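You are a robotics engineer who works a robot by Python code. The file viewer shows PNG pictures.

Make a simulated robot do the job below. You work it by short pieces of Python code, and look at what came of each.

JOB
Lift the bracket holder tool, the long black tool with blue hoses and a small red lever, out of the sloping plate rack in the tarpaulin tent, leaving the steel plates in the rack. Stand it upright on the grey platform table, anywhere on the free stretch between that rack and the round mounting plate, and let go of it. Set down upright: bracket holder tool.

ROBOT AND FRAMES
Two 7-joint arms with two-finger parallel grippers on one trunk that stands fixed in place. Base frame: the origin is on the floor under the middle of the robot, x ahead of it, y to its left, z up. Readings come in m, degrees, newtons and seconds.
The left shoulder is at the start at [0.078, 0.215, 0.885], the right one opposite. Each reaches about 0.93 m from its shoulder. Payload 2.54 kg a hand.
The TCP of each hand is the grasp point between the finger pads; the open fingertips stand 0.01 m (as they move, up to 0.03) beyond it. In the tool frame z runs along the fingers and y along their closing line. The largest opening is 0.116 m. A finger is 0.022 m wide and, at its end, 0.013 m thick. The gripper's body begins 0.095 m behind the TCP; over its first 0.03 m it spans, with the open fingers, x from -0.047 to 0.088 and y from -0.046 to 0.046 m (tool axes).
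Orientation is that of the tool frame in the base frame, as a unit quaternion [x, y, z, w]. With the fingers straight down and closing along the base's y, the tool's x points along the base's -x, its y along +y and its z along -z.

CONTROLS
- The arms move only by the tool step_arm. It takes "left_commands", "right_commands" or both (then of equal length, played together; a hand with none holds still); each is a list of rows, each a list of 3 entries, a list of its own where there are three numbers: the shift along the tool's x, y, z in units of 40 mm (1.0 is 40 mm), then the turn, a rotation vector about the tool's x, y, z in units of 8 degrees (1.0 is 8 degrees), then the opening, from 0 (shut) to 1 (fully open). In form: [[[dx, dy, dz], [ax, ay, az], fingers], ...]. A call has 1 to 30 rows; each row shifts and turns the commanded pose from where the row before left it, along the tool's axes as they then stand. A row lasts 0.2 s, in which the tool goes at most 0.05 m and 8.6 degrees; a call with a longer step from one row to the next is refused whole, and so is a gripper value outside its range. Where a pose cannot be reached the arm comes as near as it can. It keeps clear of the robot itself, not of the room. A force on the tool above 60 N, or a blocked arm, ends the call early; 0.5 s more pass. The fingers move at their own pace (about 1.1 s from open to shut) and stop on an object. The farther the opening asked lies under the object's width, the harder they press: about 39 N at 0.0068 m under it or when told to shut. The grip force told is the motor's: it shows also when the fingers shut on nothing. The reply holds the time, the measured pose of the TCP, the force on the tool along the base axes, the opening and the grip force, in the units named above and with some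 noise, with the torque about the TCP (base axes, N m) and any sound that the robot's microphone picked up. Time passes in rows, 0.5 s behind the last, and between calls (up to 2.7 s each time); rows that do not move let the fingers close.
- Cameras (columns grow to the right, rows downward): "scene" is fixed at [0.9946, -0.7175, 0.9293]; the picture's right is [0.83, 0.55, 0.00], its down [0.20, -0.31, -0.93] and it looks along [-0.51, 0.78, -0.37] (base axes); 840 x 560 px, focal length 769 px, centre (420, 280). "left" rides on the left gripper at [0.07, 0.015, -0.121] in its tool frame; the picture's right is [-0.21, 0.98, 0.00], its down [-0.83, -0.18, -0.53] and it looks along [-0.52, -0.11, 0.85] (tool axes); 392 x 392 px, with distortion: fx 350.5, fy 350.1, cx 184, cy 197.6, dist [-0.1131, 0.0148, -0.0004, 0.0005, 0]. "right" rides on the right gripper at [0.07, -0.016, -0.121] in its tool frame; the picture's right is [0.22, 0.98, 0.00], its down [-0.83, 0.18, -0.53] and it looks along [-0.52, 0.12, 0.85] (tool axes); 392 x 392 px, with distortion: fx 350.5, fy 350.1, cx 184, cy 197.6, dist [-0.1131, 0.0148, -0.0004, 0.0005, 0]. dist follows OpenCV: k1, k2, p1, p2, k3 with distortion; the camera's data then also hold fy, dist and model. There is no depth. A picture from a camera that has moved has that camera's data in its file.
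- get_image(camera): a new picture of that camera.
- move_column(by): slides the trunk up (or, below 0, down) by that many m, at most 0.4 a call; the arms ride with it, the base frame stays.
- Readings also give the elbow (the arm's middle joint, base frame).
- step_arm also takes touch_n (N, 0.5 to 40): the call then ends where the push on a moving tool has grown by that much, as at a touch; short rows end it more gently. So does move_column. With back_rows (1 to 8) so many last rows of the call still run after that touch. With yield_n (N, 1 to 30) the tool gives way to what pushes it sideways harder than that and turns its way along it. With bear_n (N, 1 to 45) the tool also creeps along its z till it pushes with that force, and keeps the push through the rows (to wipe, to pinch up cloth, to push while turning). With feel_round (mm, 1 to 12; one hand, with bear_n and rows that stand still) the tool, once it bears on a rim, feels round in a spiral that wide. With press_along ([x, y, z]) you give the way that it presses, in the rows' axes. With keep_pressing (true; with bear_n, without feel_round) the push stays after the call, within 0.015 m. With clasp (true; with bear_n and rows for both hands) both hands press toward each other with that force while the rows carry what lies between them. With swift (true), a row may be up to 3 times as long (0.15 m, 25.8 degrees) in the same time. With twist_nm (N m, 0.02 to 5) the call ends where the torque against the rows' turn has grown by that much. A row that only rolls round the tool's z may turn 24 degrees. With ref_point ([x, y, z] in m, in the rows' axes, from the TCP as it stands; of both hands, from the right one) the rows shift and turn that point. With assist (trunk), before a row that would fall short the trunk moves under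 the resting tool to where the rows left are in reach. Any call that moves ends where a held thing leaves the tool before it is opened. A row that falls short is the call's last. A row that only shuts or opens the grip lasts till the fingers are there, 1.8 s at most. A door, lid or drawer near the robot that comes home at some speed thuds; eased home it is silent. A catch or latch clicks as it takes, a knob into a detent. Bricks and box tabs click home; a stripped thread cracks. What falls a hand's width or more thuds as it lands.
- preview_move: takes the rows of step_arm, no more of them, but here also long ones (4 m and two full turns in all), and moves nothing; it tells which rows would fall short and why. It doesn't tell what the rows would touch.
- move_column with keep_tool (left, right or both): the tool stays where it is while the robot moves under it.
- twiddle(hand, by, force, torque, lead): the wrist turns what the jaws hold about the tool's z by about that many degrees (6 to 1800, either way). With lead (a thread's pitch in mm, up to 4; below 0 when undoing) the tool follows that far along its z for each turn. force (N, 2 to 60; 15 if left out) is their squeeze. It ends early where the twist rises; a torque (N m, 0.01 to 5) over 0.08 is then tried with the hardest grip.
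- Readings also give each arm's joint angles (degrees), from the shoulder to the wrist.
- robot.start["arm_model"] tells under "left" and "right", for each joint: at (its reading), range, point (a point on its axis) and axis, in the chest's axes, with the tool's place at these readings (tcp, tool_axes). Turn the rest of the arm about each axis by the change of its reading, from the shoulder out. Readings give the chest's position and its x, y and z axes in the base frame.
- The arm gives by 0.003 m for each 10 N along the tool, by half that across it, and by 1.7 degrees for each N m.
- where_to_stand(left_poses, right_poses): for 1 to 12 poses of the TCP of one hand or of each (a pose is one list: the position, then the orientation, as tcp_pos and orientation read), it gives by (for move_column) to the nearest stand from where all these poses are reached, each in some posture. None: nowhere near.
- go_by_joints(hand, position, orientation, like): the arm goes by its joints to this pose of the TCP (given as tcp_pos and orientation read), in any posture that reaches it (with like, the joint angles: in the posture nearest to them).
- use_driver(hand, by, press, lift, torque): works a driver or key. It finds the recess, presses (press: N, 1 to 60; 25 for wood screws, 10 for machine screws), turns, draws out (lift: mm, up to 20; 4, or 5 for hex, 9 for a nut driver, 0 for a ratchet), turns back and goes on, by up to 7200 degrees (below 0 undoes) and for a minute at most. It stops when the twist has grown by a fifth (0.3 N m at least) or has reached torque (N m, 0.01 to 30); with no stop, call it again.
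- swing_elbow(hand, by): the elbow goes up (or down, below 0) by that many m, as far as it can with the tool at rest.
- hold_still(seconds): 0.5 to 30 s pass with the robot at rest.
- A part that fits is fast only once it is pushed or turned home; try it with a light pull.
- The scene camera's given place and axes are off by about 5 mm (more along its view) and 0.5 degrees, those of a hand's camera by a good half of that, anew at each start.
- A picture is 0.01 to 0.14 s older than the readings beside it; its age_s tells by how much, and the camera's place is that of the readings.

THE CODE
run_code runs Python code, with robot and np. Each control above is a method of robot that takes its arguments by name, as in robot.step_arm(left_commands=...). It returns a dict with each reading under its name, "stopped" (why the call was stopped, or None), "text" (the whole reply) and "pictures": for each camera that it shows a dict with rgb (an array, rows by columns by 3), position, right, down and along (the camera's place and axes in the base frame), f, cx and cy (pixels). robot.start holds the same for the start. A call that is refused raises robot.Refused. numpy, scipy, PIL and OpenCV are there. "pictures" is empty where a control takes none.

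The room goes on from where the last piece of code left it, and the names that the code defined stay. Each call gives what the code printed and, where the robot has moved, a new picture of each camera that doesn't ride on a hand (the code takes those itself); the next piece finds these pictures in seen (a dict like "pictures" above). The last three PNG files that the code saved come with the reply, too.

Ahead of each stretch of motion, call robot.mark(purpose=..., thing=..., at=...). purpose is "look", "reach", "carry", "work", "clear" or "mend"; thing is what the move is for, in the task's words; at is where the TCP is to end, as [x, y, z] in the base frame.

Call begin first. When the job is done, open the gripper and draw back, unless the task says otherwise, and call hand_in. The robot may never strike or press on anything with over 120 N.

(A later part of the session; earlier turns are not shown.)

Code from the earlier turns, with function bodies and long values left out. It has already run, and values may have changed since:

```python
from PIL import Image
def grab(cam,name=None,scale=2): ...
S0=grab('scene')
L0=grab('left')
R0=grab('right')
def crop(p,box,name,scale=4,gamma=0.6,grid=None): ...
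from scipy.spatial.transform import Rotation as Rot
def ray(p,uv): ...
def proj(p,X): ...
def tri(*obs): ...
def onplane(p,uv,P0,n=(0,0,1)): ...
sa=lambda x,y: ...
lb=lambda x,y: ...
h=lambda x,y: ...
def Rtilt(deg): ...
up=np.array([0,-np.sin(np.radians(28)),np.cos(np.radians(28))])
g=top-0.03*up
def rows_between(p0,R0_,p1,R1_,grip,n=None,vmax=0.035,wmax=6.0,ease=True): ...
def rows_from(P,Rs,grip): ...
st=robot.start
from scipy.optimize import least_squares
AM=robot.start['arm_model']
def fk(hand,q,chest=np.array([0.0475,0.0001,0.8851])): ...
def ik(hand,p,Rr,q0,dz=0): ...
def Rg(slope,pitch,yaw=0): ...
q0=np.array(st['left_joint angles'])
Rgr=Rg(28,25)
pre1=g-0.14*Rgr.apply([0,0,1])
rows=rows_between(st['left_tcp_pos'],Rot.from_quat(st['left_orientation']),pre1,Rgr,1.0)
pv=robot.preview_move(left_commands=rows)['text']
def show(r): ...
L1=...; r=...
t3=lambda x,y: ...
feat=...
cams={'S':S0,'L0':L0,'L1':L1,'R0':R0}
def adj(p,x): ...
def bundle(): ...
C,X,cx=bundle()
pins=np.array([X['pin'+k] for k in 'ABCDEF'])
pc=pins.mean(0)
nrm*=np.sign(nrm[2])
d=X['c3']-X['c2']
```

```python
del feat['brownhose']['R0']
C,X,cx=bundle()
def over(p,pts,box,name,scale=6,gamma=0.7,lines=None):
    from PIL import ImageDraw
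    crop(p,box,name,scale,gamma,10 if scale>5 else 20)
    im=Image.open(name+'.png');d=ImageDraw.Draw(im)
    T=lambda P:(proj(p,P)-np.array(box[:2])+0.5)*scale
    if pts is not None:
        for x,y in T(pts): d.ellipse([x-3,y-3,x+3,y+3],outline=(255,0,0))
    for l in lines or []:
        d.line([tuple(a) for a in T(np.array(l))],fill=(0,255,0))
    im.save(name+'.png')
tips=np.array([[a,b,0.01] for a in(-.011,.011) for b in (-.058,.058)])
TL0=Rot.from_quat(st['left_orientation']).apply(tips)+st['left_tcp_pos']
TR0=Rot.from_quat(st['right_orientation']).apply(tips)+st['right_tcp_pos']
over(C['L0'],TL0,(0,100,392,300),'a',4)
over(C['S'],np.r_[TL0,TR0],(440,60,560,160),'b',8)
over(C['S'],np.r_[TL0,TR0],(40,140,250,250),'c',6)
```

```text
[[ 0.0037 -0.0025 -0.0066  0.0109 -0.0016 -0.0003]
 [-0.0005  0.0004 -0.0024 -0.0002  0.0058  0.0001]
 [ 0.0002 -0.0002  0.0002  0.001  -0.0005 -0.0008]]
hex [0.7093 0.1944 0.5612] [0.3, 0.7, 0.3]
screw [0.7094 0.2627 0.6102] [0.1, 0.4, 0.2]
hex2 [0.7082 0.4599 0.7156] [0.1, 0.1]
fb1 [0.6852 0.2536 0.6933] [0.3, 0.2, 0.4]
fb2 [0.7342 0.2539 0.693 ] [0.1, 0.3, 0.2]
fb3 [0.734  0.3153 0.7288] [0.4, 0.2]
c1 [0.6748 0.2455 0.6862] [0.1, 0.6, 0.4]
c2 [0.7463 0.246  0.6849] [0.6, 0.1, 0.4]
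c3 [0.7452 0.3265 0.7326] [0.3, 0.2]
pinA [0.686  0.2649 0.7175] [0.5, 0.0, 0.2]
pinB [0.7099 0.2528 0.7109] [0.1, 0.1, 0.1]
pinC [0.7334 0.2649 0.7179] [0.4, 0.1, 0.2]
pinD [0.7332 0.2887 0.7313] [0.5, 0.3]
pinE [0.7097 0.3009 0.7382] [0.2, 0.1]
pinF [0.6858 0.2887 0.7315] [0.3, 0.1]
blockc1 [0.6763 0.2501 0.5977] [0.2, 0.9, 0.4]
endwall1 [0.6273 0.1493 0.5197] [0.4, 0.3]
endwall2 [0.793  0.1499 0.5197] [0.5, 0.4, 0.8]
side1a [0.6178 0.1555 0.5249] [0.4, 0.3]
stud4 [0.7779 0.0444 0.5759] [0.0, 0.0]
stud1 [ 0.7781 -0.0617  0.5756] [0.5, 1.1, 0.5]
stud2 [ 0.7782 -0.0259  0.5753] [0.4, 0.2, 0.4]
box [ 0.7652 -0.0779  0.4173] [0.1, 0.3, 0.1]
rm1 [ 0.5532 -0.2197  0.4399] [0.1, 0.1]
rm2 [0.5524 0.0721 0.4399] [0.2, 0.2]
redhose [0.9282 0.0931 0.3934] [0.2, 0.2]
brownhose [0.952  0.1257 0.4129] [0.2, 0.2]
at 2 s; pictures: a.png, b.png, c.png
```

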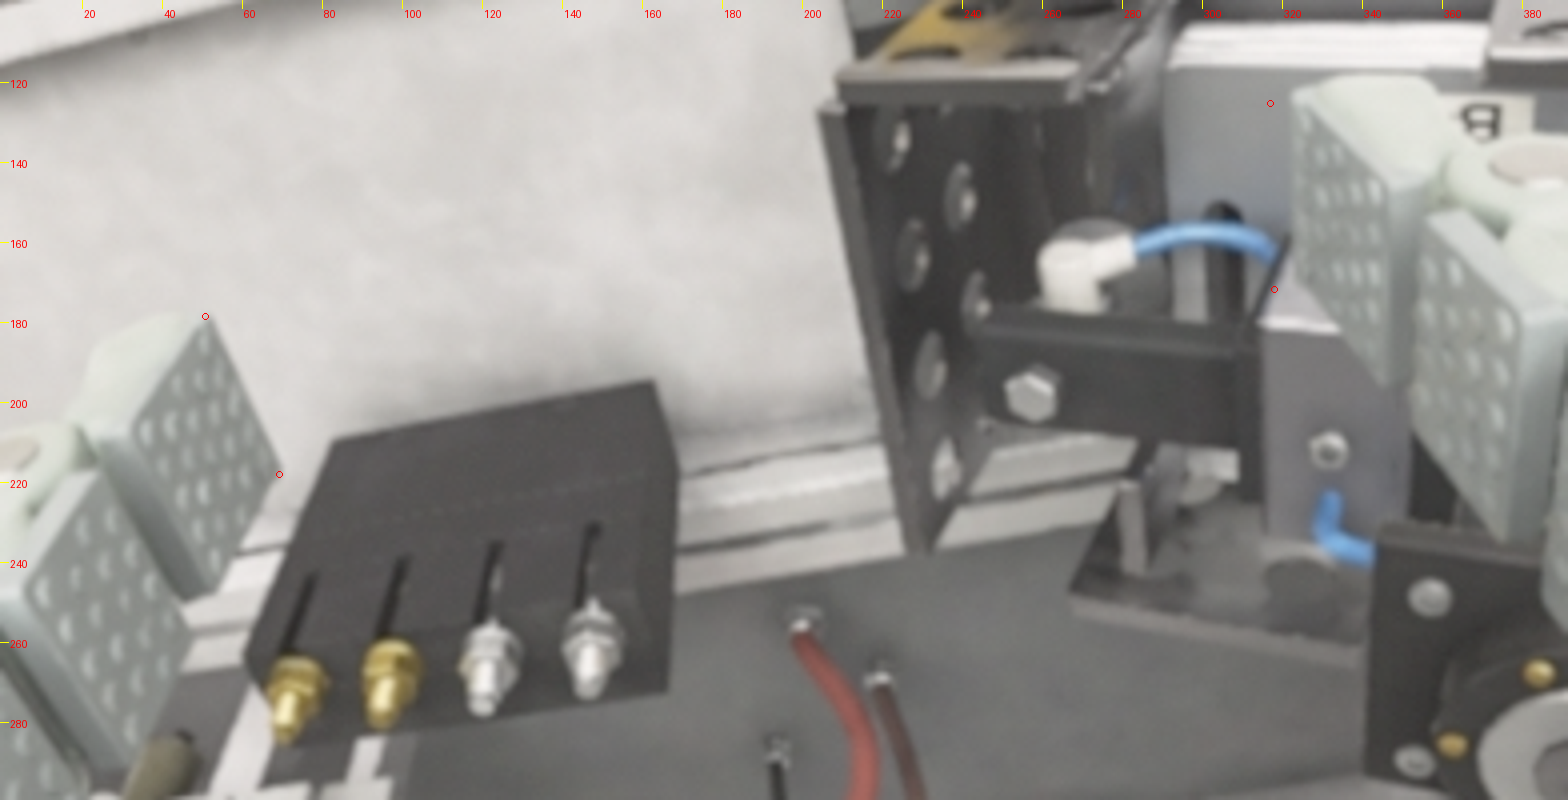

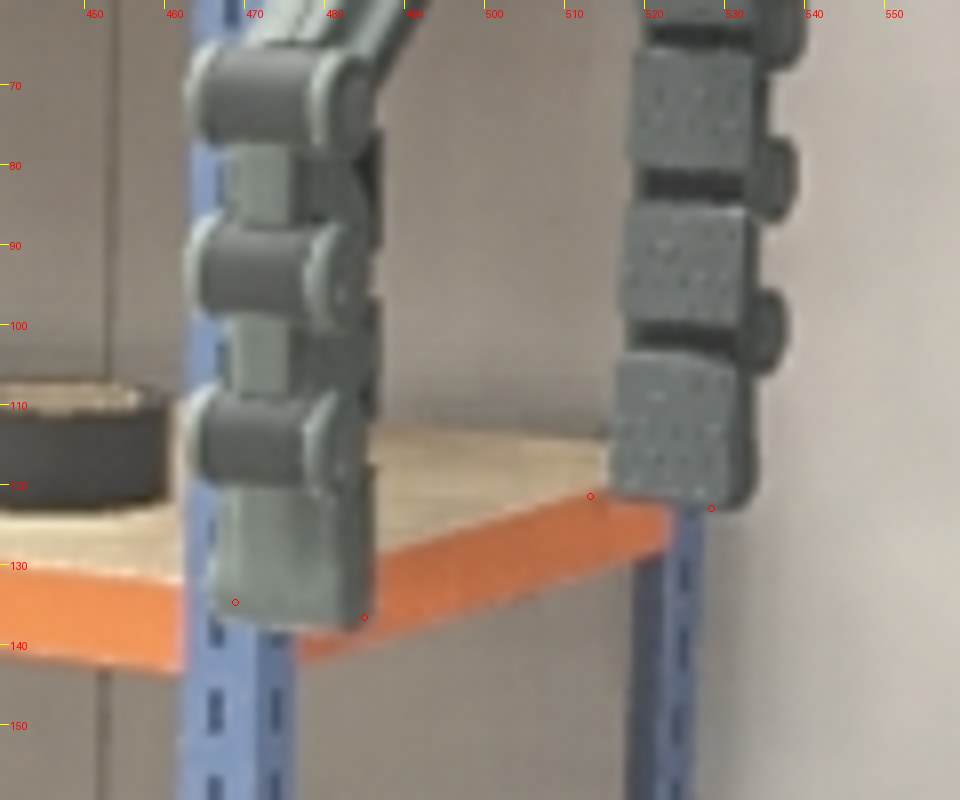

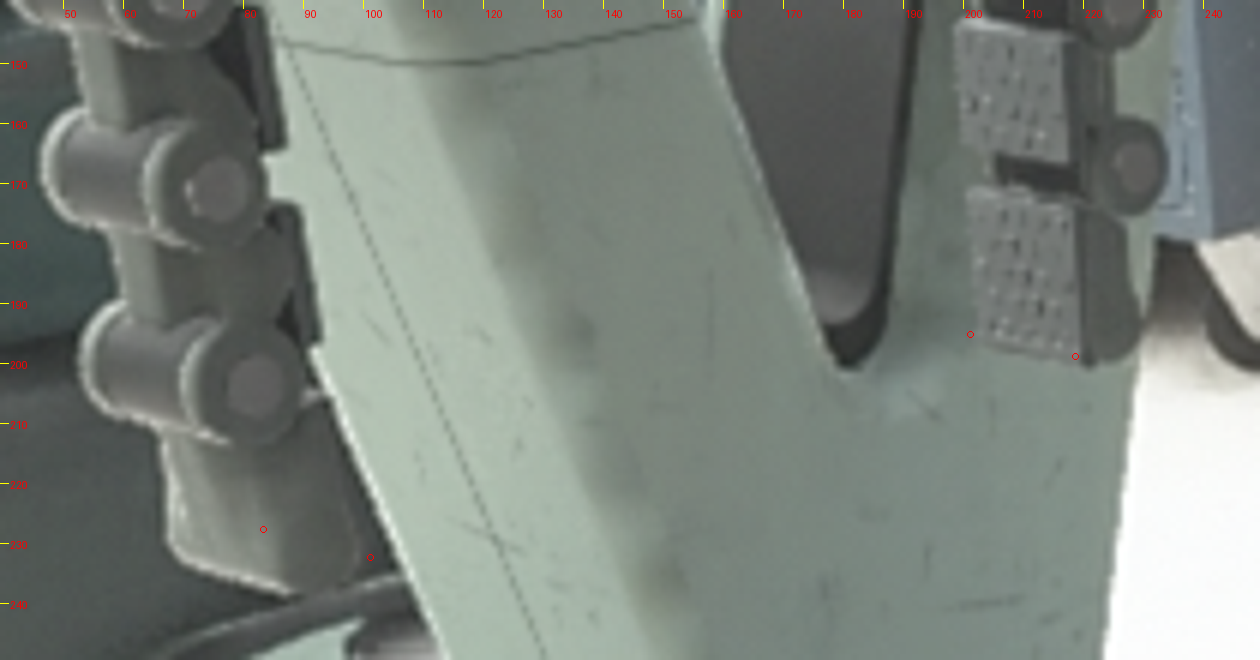

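```python
Rs=Rot.from_euler('x',30,degrees=True);ex,ey,ez=Rs.as_matrix().T
pc=np.array([X['pin'+k] for k in 'ABCDEF']).mean(0)
O=pc-0.0177*ez;print('O',O)
loc=lambda P:Rs.inv().apply(P-O)
for n in X: print(n,loc(X[n]))
print('flange side lower edge',loc(onplane(C['L1'],t3(345,226),O-0.036*ex,ex)),loc(onplane(C['L1'],t3(766,141),O-0.036*ex,ex)), 'top',loc(onplane(C['L1'],t3(770,165),O,ez)))
print('hose base',*[loc(tri((C['S'],sa(514,560)),(C['L0'],lb(569,733)))[0])])
for uv in [lb(566,770),lb(580,787),lb(612,797)]:
    P=onplane(C['L0'],uv,O+0.019*ex,ex);print('hose',loc(P),(proj(C['S'],P)[0]-[530,110]+.5)*4)
for uv in [t3(807,142),t3(815,178),t3(775,197)]:
    P=onplane(C['L1'],uv,O+0.019*ex,ex);print('hose2',loc(P))
for uv in [sa(525,490),sa(545,428)]: print('hoseS',loc(onplane(C['S'],uv,O+0.019*ex,ex)))
P,e=tri((C['L0'],lb(463,442)),(C['L1'],t3(183,7)));print('slot end',loc(P),e)
P,e=tri((C['L0'],lb(300,497)),(C['L1'],t3(58,108)));print('elbow',loc(P),e)
P,e=tri((C['L0'],lb(332,459)),(C['L1'],t3(88,62)));print('cup edge',loc(P),e)
for uv in [sa(330,875),sa(390,865),sa(360,830),sa(555,742)]: print('S x=0',loc(onplane(C['S'],uv,O,ex)),'y=-.153',loc(onplane(C['S'],uv,O-0.153*ey,ey)),'y=-.087',loc(onplane(C['S'],uv,O-0.087*ey,ey)))
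print('drill',tri((C['S'],h(1645,520)),(C['L1'],t3(1088,893))))
W=lambda p:Rs.apply(np.array(p,float))+O
def circ(c,r): return [W([c[0]+r*np.cos(t),c[1]+r*np.sin(t),c[2]]) for t in np.linspace(0,2*np.pi,30)]
fl=[W([a*0.036,b*0.047,0]) for a,b in[(-1,-1),(1,-1),(1,1),(-1,1),(-1,-1)]]
over(C['L1'],None,(0,0,280,170),'a',5,0.55,lines=[fl])
over(C['S'],None,(580,180,700,340),'b',8,0.45,lines=[fl])
over(C['L0'],None,(230,130,350,260),'c',8,0.55,lines=[fl])
```

```text
O [0.7097 0.2857 0.7092]
hex [-0.0003 -0.153  -0.0826]
screw [-0.0003 -0.0693 -0.0743]
hex2 [-0.0015  0.1541 -0.0816]
fb1 [-0.0244 -0.0357  0.0023]
fb2 [ 0.0246 -0.0357  0.0018]
fb3 [0.0243 0.0354 0.0021]
c1 [-0.0349 -0.0463  0.0001]
c2 [ 0.0366 -0.0465 -0.0012]
c3 [ 0.0355  0.0471 -0.0001]
pinA [-0.0237 -0.0139  0.0176]
pinB [ 0.0002 -0.0276  0.0179]
pinC [ 0.0238 -0.0136  0.0179]
pinD [0.0235 0.0137 0.0176]
pinE [0.     0.0277 0.0175]
pinF [-0.0238  0.0138  0.0178]
blockc1 [-0.0334 -0.0866 -0.0789]
endwall1 [-0.0823 -0.2128 -0.0959]
endwall2 [ 0.0834 -0.2123 -0.0962]
side1a [-0.0919 -0.2049 -0.0945]
stud4 [ 0.0682 -0.2756  0.0051]
stud1 [ 0.0684 -0.3676  0.0579]
stud2 [ 0.0685 -0.3368  0.0398]
box [ 0.0555 -0.4608 -0.071 ]
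rm1 [-0.1565 -0.5723  0.0195]
rm2 [-0.1572 -0.3196 -0.1265]
redhose [ 0.2186 -0.3247 -0.1772]
brownhose [ 0.2423 -0.2866 -0.1766]
flange side lower edge [-0.036  -0.0465 -0.0062] [-0.036   0.047  -0.0061] top [-0.0343  0.0466 -0.    ]
hose base [ 0.0178 -0.0694 -0.079 ]
hose [ 0.019  -0.0679 -0.0654] [515.7549 529.7523]
hose [ 0.019  -0.0633 -0.0595] [519.2169 507.4706]
hose [ 0.019  -0.055  -0.0575] [526.9537 485.8309]
hose2 [ 0.019   0.0705 -0.0798]
hose2 [ 0.019   0.0693 -0.0625]
hose2 [ 0.019   0.0569 -0.0573]
hoseS [ 0.019  -0.0569 -0.0576]
hoseS [ 0.019 -0.035 -0.05 ]
slot end [-0.0294 -0.1142 -0.1528] [0.0002, 0.0002]
elbow [-0.021  -0.1582 -0.1268] [0.0007, 0.0007]
cup edge [-0.0146 -0.1602 -0.1652] [0.0001, 0.0001]
S x=0 [ 0.     -0.1983 -0.0975] y=-.153 [-0.0235 -0.153  -0.1617] y=-.087 [-0.0578 -0.087  -0.2554]
S x=0 [ 0.     -0.1549 -0.1451] y=-.153 [-0.0009 -0.153  -0.1478] y=-.087 [-0.0328 -0.087  -0.24  ]
S x=0 [ 0.     -0.1729 -0.1048] y=-.153 [-0.0099 -0.153  -0.1321] y=-.087 [-0.0427 -0.087  -0.2225]
S x=0 [ 0.      0.0015 -0.2587] y=-.153 [ 0.0592 -0.153  -0.0642] y=-.087 [ 0.0339 -0.087  -0.1473]
drill (array([0.9127, 0.3146, 0.7442]), [0.124, 0.124])
at 2 s; pictures: a.png, b.png, c.png
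```

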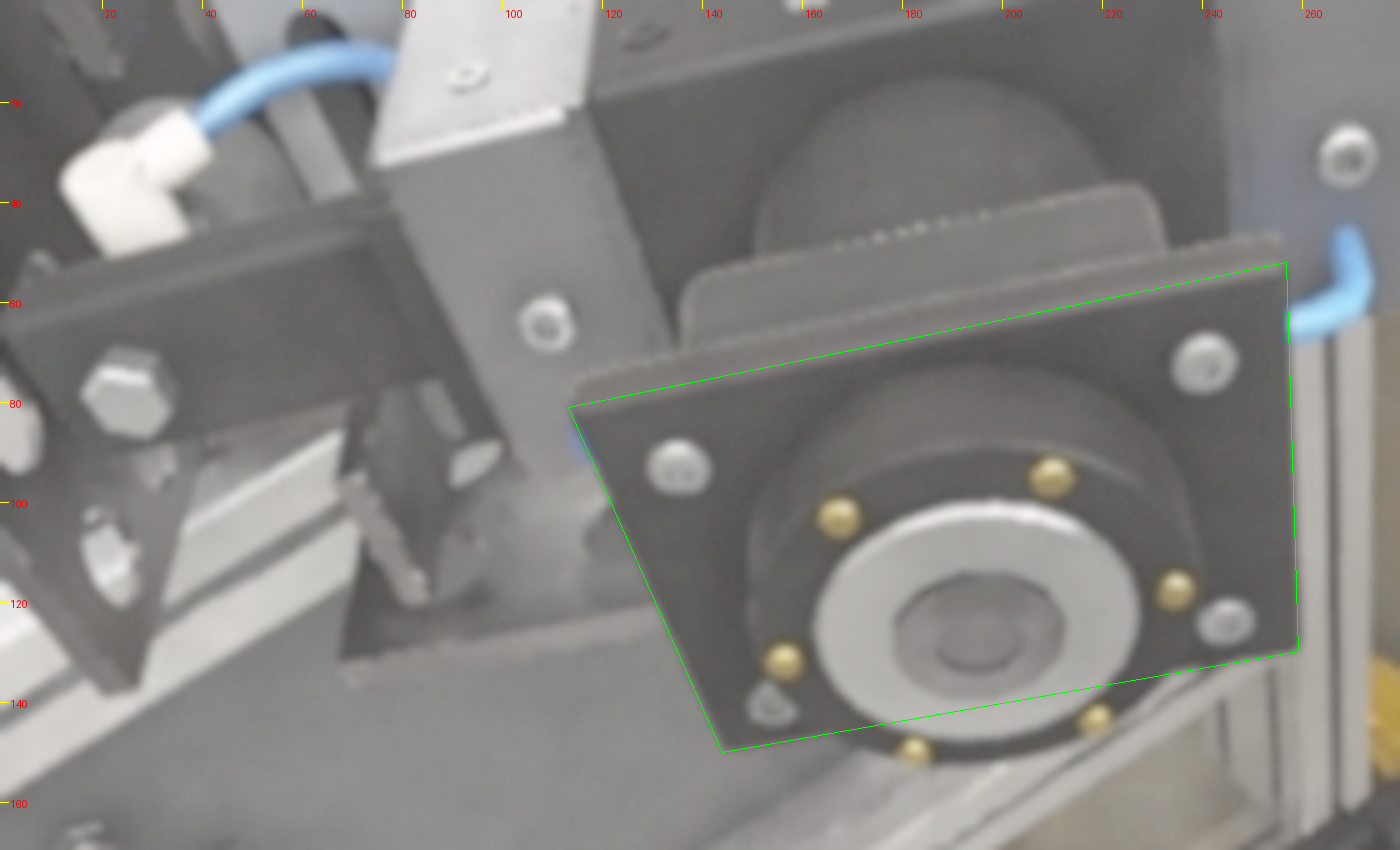

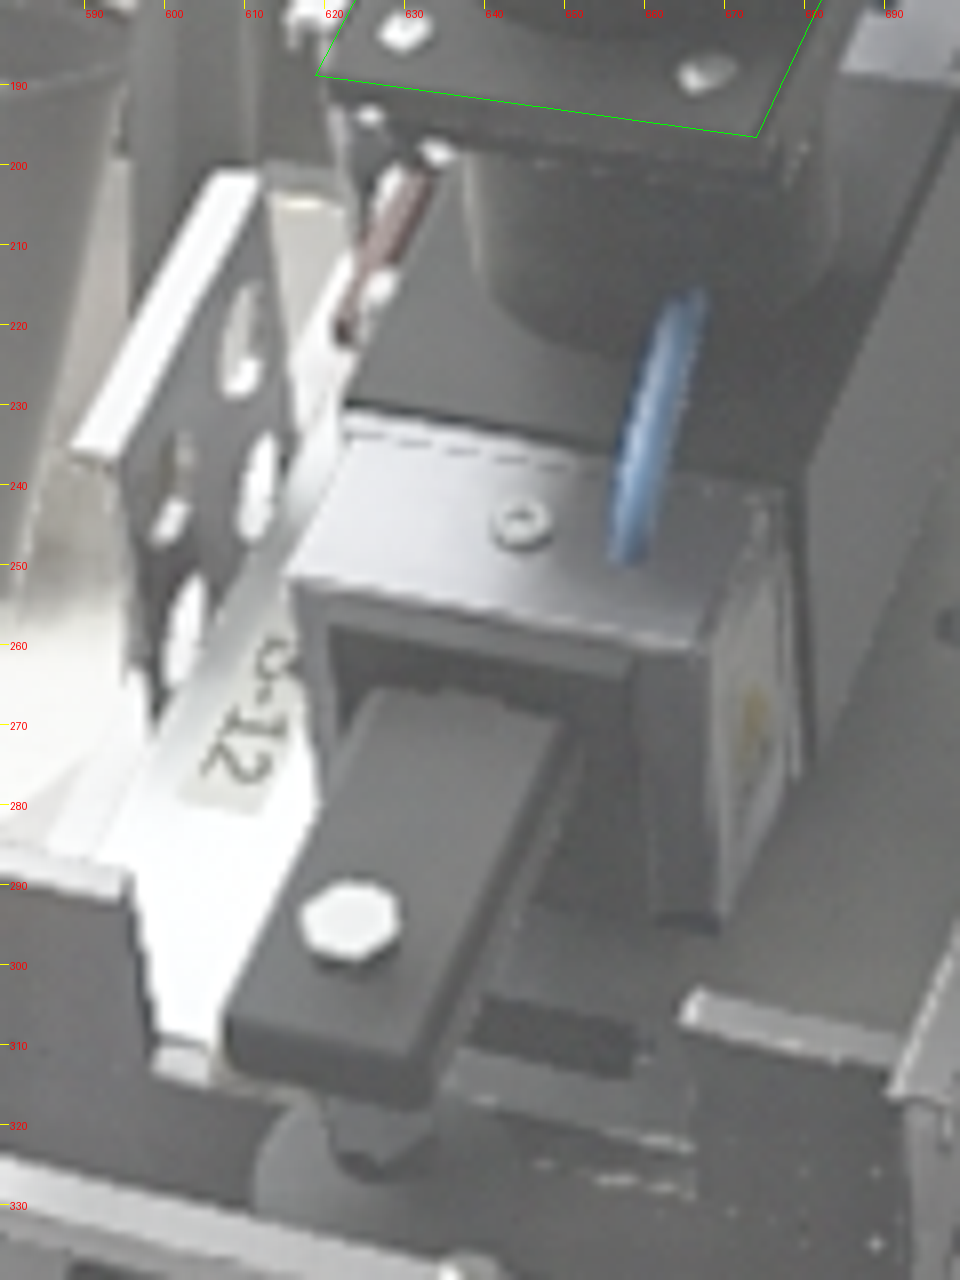

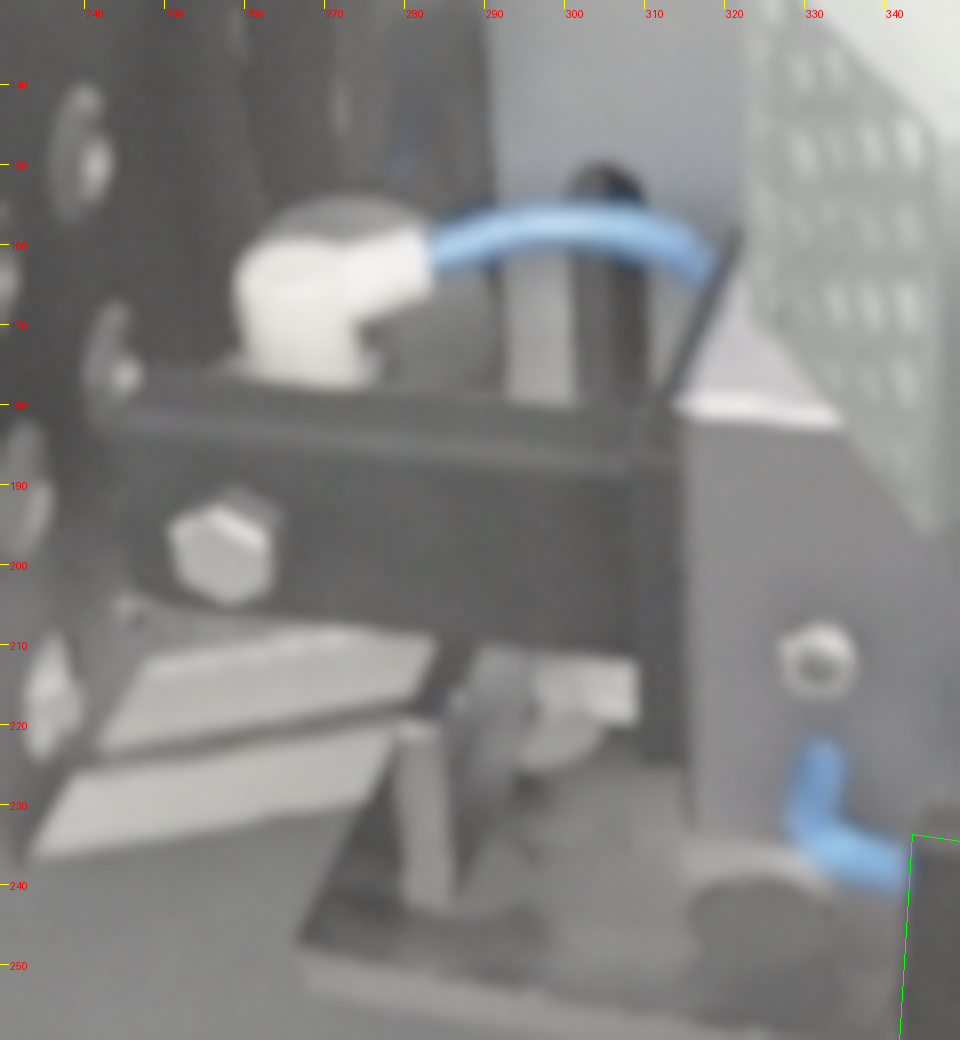

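```python
def pose(r): return np.array(r['left_tcp_pos']),Rot.from_quat(r['left_orientation'])
G=O-0.004*ez-0.0005*ey; RG=Rg(30,25)
p,R=pose(r)
rows=rows_between(p,R,G,RG,1.0,n=8)
pv=robot.preview_move(left_commands=rows)['text'];print(pv,G)
if 'every row' in pv:
    robot.mark(purpose='reach',thing='bracket holder tool',at=[float(x) for x in G])
    r=robot.step_arm(left_commands=rows);show(r)
    p,R=pose(r);print(loc(p),np.degrees((R*RG.inv()).as_rotvec()))
    L2=grab('left',scale=3)
    crop(robot.get_image(camera='scene')['pictures']['scene'],(530,20,810,320),'a',4,0.6,20)
```

```text
every row is in reach [0.7097 0.2872 0.7055]
stopped None
time 4.4
left_tcp_pos [0.7104, 0.2887, 0.7057]
left_orientation [0.052, 0.943, 0.253, 0.212]
left_wrist_force [0.4, -0.4, 0.5]
left_wrist_torque [0.01, -0.01, 0.0]
left_grip_width 0.1161
left_grip_force 0.1
left_joint angles [99.7, 37.7, -103.8, 85.6, -120.1, 86.5, -136.2]
chest position [0.0475, 0.0001, 0.8853]
* left joints allow a turn about the tool's z of [40.0, -330.0]
[ 0.0007  0.0009 -0.0046] [-0.0801 -0.4361  0.3565]
{'position': array([0.5951, 0.2616, 0.7825]), 'right': array([0.186 , 0.8025, 0.5669]), 'down': array([ 0.5195, -0.5701,  0.6365]), 'along': array([ 0.834 ,  0.1761, -0.5229]), 'f': 350.5, 'cx': 184.0, 'cy': 197.6, 'fy': 350.1, 'dist': array([-0.1131,  0.0148, -0.0004,  0.0005,  0.    ]), 'model': 'radial', 'age_s': 0.08}
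at 4 s; pictures: scene, left.png, a.png
```

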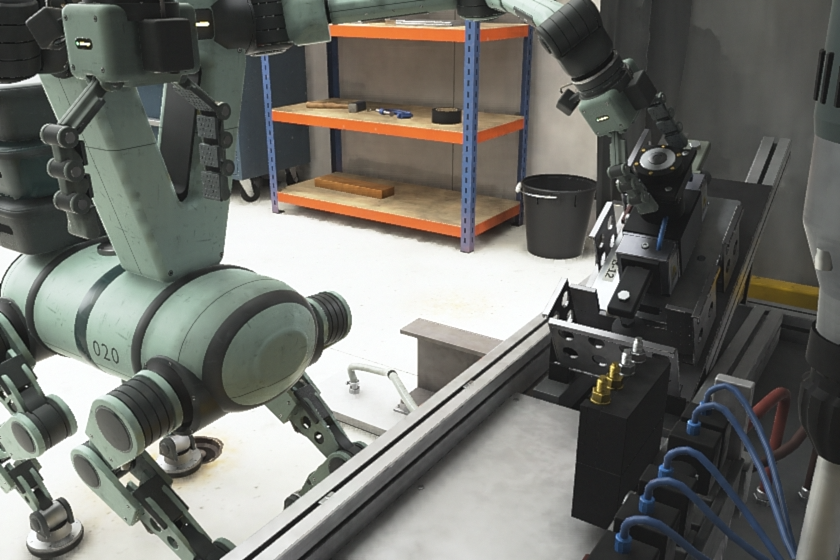

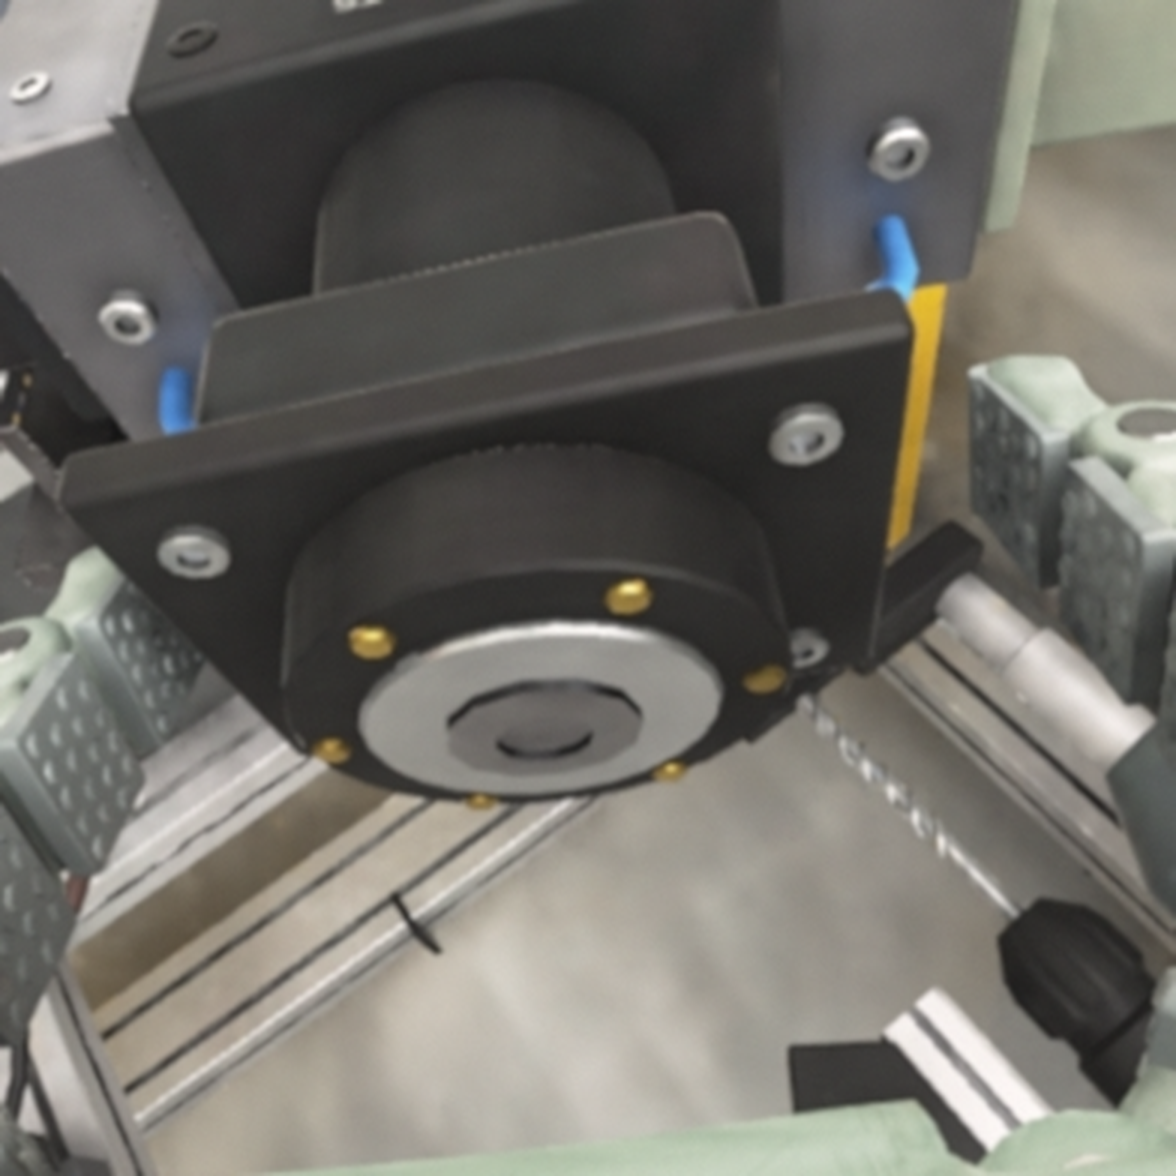

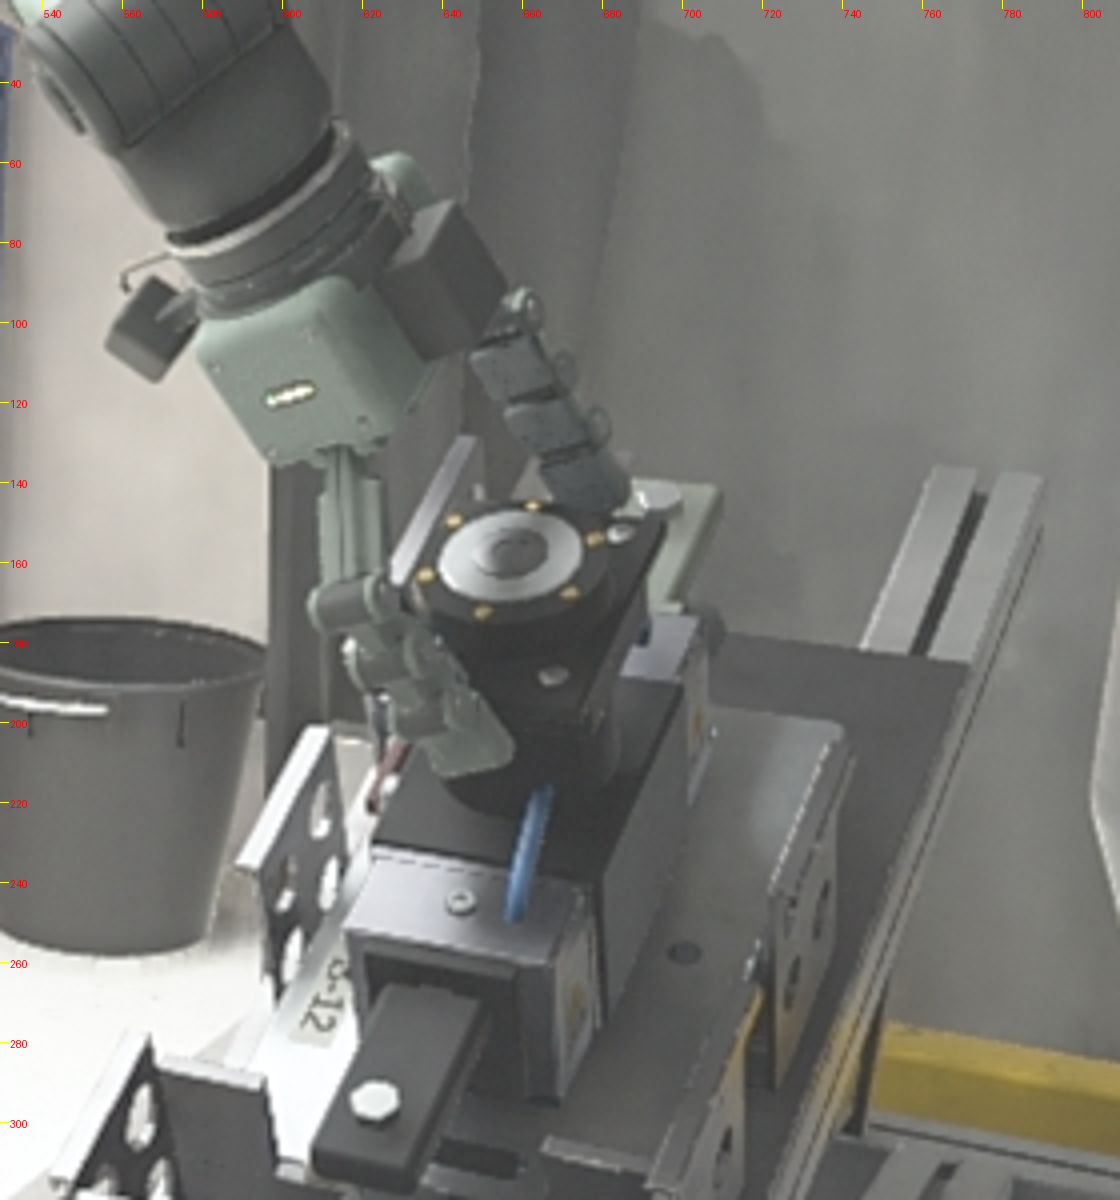

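```python
r=robot.step_arm(left_commands=[[[0,0,0],[0,0,0],0.0]]);show(r)
L3=grab('left',scale=3)
rg=r
```

```text
stopped None
time 5.9
left_tcp_pos [0.7104, 0.2838, 0.7069]
left_orientation [0.057, 0.943, 0.25, 0.213]
left_wrist_force [-1.9, -8.4, -0.6]
left_wrist_torque [-0.04, 0.07, 0.3]
left_grip_width 0.0931
left_grip_force 38.9
left_joint angles [99.7, 37.6, -103.7, 86.0, -120.0, 86.3, -136.1]
chest position [0.0474, -0.0001, 0.8853]
* left_mean force [-1.35, -3.93, 0.14]
* right_mean force [-0.07, -0.14, 0.03]
* left joints allow a turn about the tool's z of [40.0, -330.0]
{'position': array([0.5938, 0.2585, 0.7834]), 'right': array([0.1948, 0.8038, 0.5622]), 'down': array([ 0.5171, -0.5712,  0.6375]), 'along': array([ 0.8335,  0.1665, -0.5269]), 'f': 350.5, 'cx': 184.0, 'cy': 197.6, 'fy': 350.1, 'dist': array([-0.1131,  0.0148, -0.0004,  0.0005,  0.    ]), 'model': 'radial', 'age_s': 0.076}
at 6 s; pictures: scene, left.png
```

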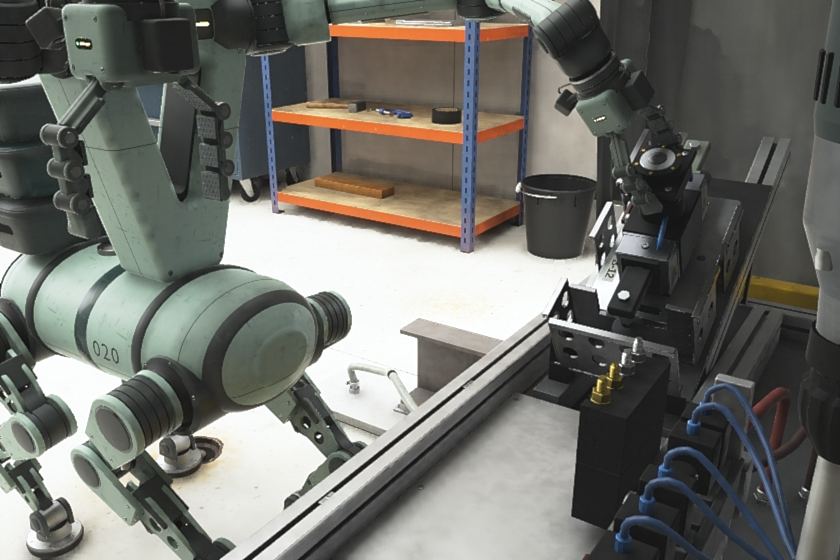

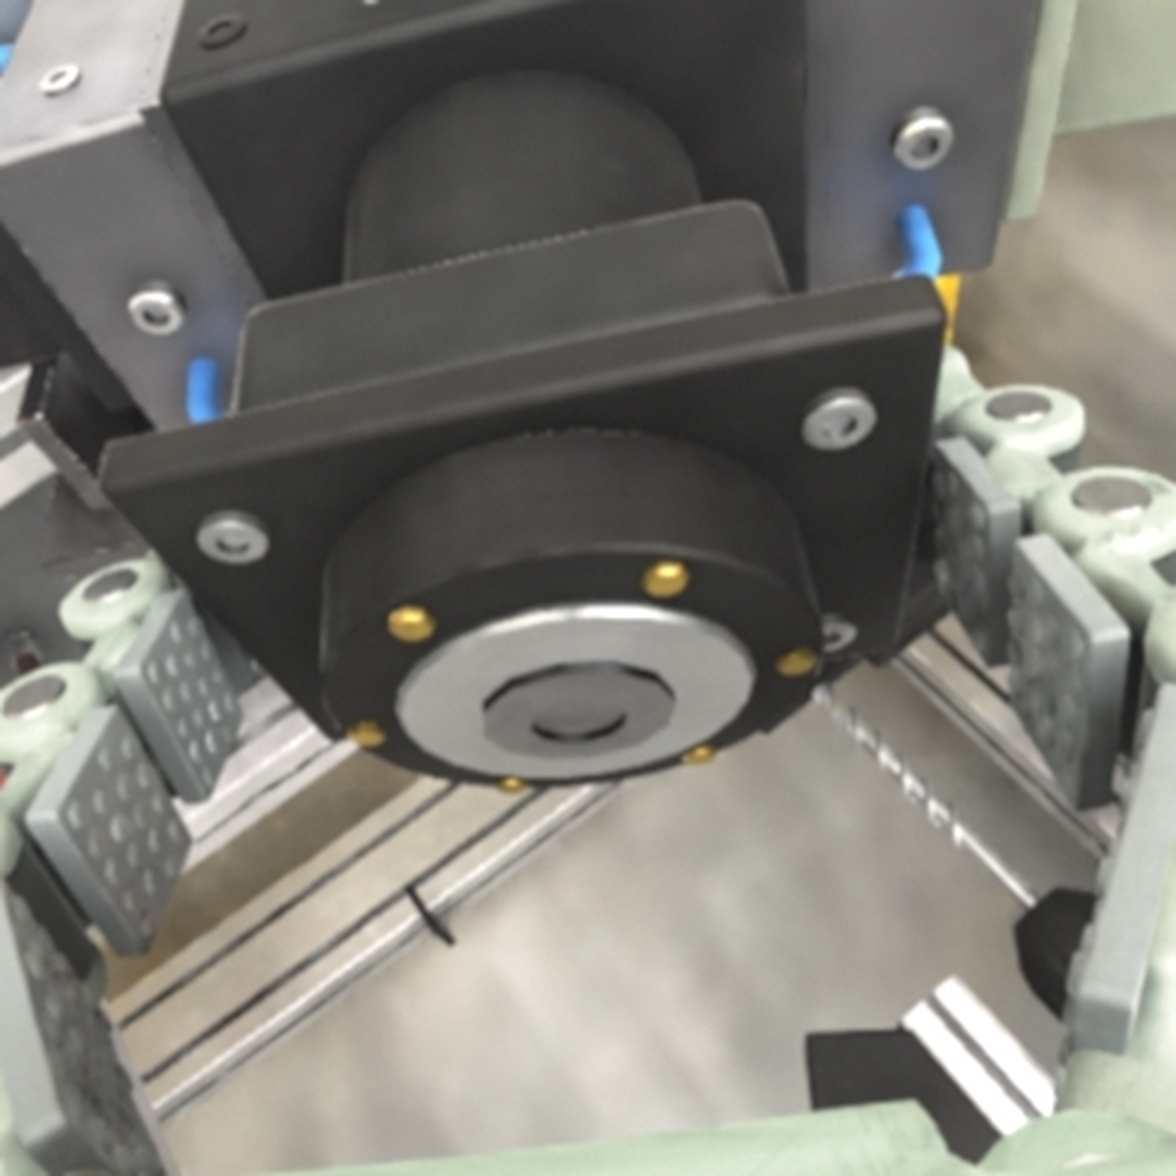

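```python
p,R=pose(r)
tgt=p+0.10*ez
rows=rows_between(p,RG,tgt,RG,0.0,n=10)
pv=robot.preview_move(left_commands=rows)['text'];print(pv,tgt)
if 'every row' in pv:
    robot.mark(purpose='carry',thing='bracket holder tool',at=[0.672,-0.12,0.57])
    r=robot.step_arm(left_commands=rows);show(r)
    p,R=pose(r);print(loc(p),np.degrees((R*RG.inv()).as_rotvec()))
    L4=grab('left',scale=3)
    S4=robot.get_image(camera='scene')['pictures']['scene']
    crop(S4,(530,50,810,350),'a',4,0.55,20)
```

```text
every row is in reach [0.7104 0.2338 0.7935]
stopped None
time 9.5
left_tcp_pos [0.7108, 0.2385, 0.7932]
left_orientation [0.055, 0.945, 0.248, 0.207]
left_wrist_force [-1.4, -0.5, -28.5]
left_wrist_torque [-0.94, 0.18, 0.02]
left_grip_width 0.0931
left_grip_force 37.3
left_joint angles [106.5, 31.1, -99.5, 81.9, -113.8, 94.9, -138.9]
chest position [0.05, 0.0012, 0.8853]
* left joints allow a turn about the tool's z of [30.0, -330.0]
[0.0011 0.0011 0.0963] [-0.5743  0.2708  0.0703]
{'position': array([0.5973, 0.2115, 0.8725]), 'right': array([0.1938, 0.8057, 0.5598]), 'down': array([ 0.5253, -0.5671,  0.6343]), 'along': array([ 0.8286,  0.1711, -0.5331]), 'f': 350.5, 'cx': 184.0, 'cy': 197.6, 'fy': 350.1, 'dist': array([-0.1131,  0.0148, -0.0004,  0.0005,  0.    ]), 'model': 'radial', 'age_s': 0.1}
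at 10 s; pictures: scene, left.png, a.png
```

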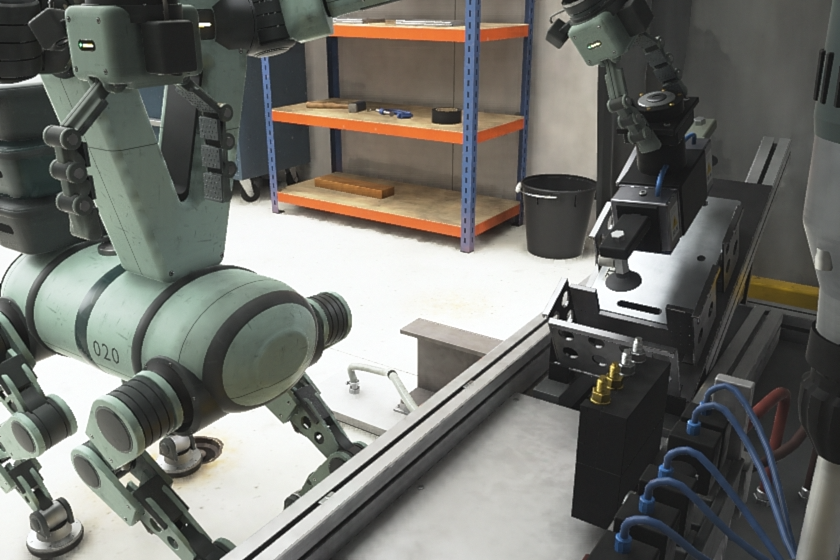

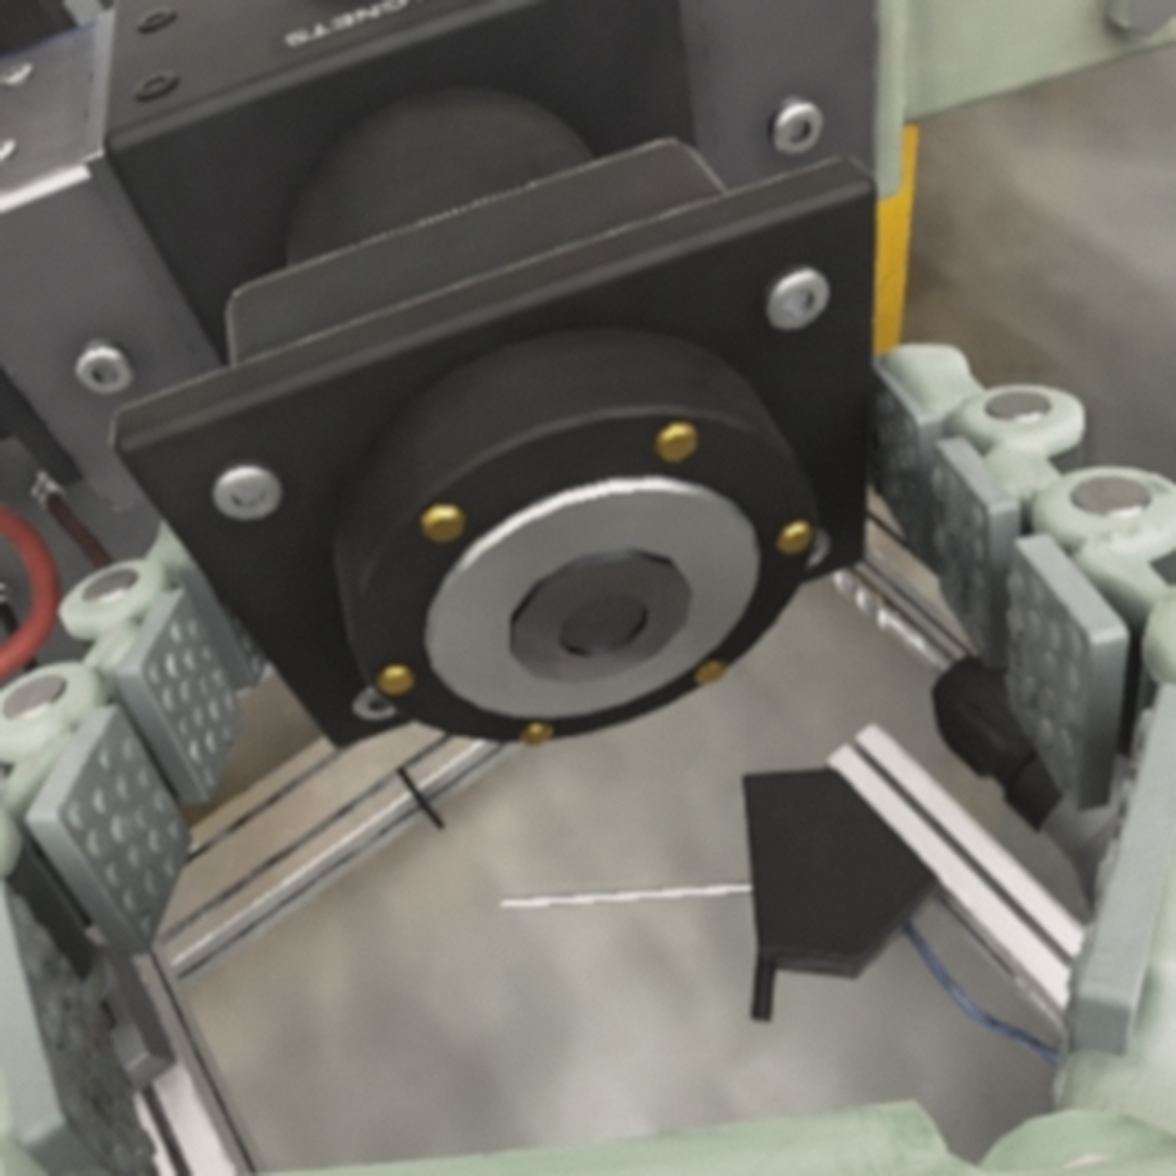

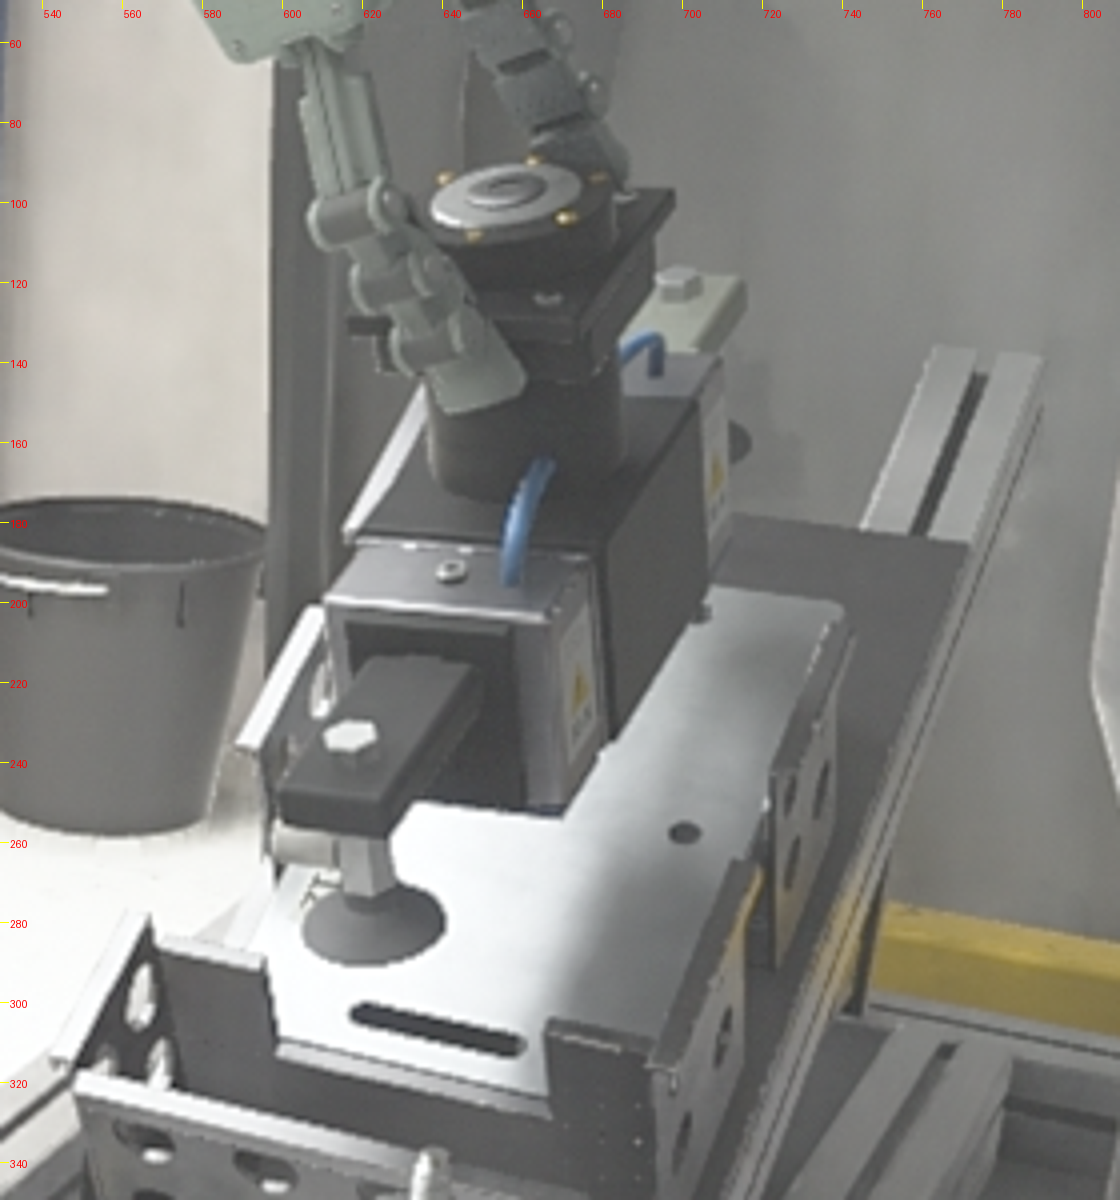

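```python
M={'pinA':[-0.0238,-0.0138,0.0177],'pinB':[0,-0.0276,0.0177],'pinC':[0.0238,-0.0138,0.0177],'pinD':[0.0238,0.0138,0.0177],'pinE':[0,0.0276,0.0177],'pinF':[-0.0238,0.0138,0.0177],
'fb1':[-0.0245,-0.0356,0.0021],'fb2':[0.0245,-0.0356,0.0021],'fb3':[0.0245,0.0356,0.0021],'fb4':[-0.0245,0.0356,0.0021],'screw':[0,-0.0695,-0.0743],'screw2':[0,0.0695,-0.0743],'hex':[0,-0.1535,-0.082],'hex2':[0,0.1535,-0.082]}
def fitpose(obs,P0,R0_):
    def f(x):
        Rr=Rot.from_rotvec(x[3:])*R0_
        return np.concatenate([proj(c,Rr.apply(M[n])+P0+x[:3])[0]-uv for c,n,uv in obs])
    s=least_squares(f,np.zeros(6),x_scale=0.001)
    return P0+s.x[:3],Rot.from_rotvec(s.x[3:])*R0_,np.sqrt(np.mean(s.fun**2))
CL=lambda p:adj(p,cx[6:12])
o3={'pinA':(411,623),'pinB':(366,734),'pinC':(512,784),'pinD':(699,755),'pinE':(796,661),'pinF':(665,579),'fb1':(232,539),'fb4':(839,420),'screw':(156,311),'screw2':(923,141)}
o4={'pinA':(443,523),'pinB':(395,679),'pinC':(535,733),'pinD':(710,671),'pinE':(794,537),'pinF':(676,441),'fb1':(247,492),'fb4':(798,298),'screw':(103,369),'screw2':(797,128)}
def inhand(Lp,o,rr,extra=[]):
    p,R=pose(rr)
    P,Ro,e=fitpose([(CL(Lp),n,t3(*uv)) for n,uv in o.items()]+extra,p,R*RG.inv()*Rs)
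    print('rms',round(e,2),'world',P,Ro.as_euler('xyz',degrees=True))
    for s in(-1,1): print(' flange end',s,[R.inv().apply(P+Ro.apply([a,s*0.047,-0.003])-p) for a in(-0.012,0,0.012)])
    return R.inv().apply(P-p),R.inv()*Ro
h3=inhand(L3,o3,rg);h4=inhand(L4,o4,r)
s4=lambda x,y:(x/4+530-.5,y/4+50-.5)
h4b=inhand(L4,o4,r,[(C['S'],'hex',s4(350,735)),(C['S'],'hex2',s4(679,277)),(C['S'],'screw',s4(451,570)),(C['S'],'fb2',s4(548,299)),(C['S'],'pinC',s4(566,217))])
```

```text
rms 0.3 world [0.7083 0.2836 0.7106] [30.113   0.0456  0.3723]
 flange end -1 [array([ 0.0125, -0.0454, -0.006 ]), array([ 0.0017, -0.0453, -0.0008]), array([-0.0092, -0.0453,  0.0044])]
 flange end 1 [array([ 0.0127,  0.0486, -0.0068]), array([ 0.0019,  0.0487, -0.0016]), array([-0.0089,  0.0487,  0.0036])]
rms 0.19 world [0.7115 0.2432 0.7892] [18.187  -4.444  -2.3276]
 flange end -1 [array([ 0.0108, -0.0446, -0.0043]), array([-0.0005, -0.0445, -0.0003]), array([-0.0118, -0.0445,  0.0038])]
 flange end 1 [array([0.0174, 0.0476, 0.0129]), array([0.0061, 0.0476, 0.017 ]), array([-0.0052,  0.0477,  0.021 ])]
rms 0.47 world [0.7119 0.2434 0.7888] [18.1853 -4.5279 -2.3227]
 flange end -1 [array([ 0.0105, -0.0446, -0.0038]), array([-0.0008, -0.0446,  0.0003]), array([-0.0121, -0.0445,  0.0043])]
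 flange end 1 [array([0.0172, 0.0476, 0.0134]), array([0.0059, 0.0476, 0.0175]), array([-0.0055,  0.0477,  0.0215])]
at 10 s; pictures: none, as the robot has not moved
```

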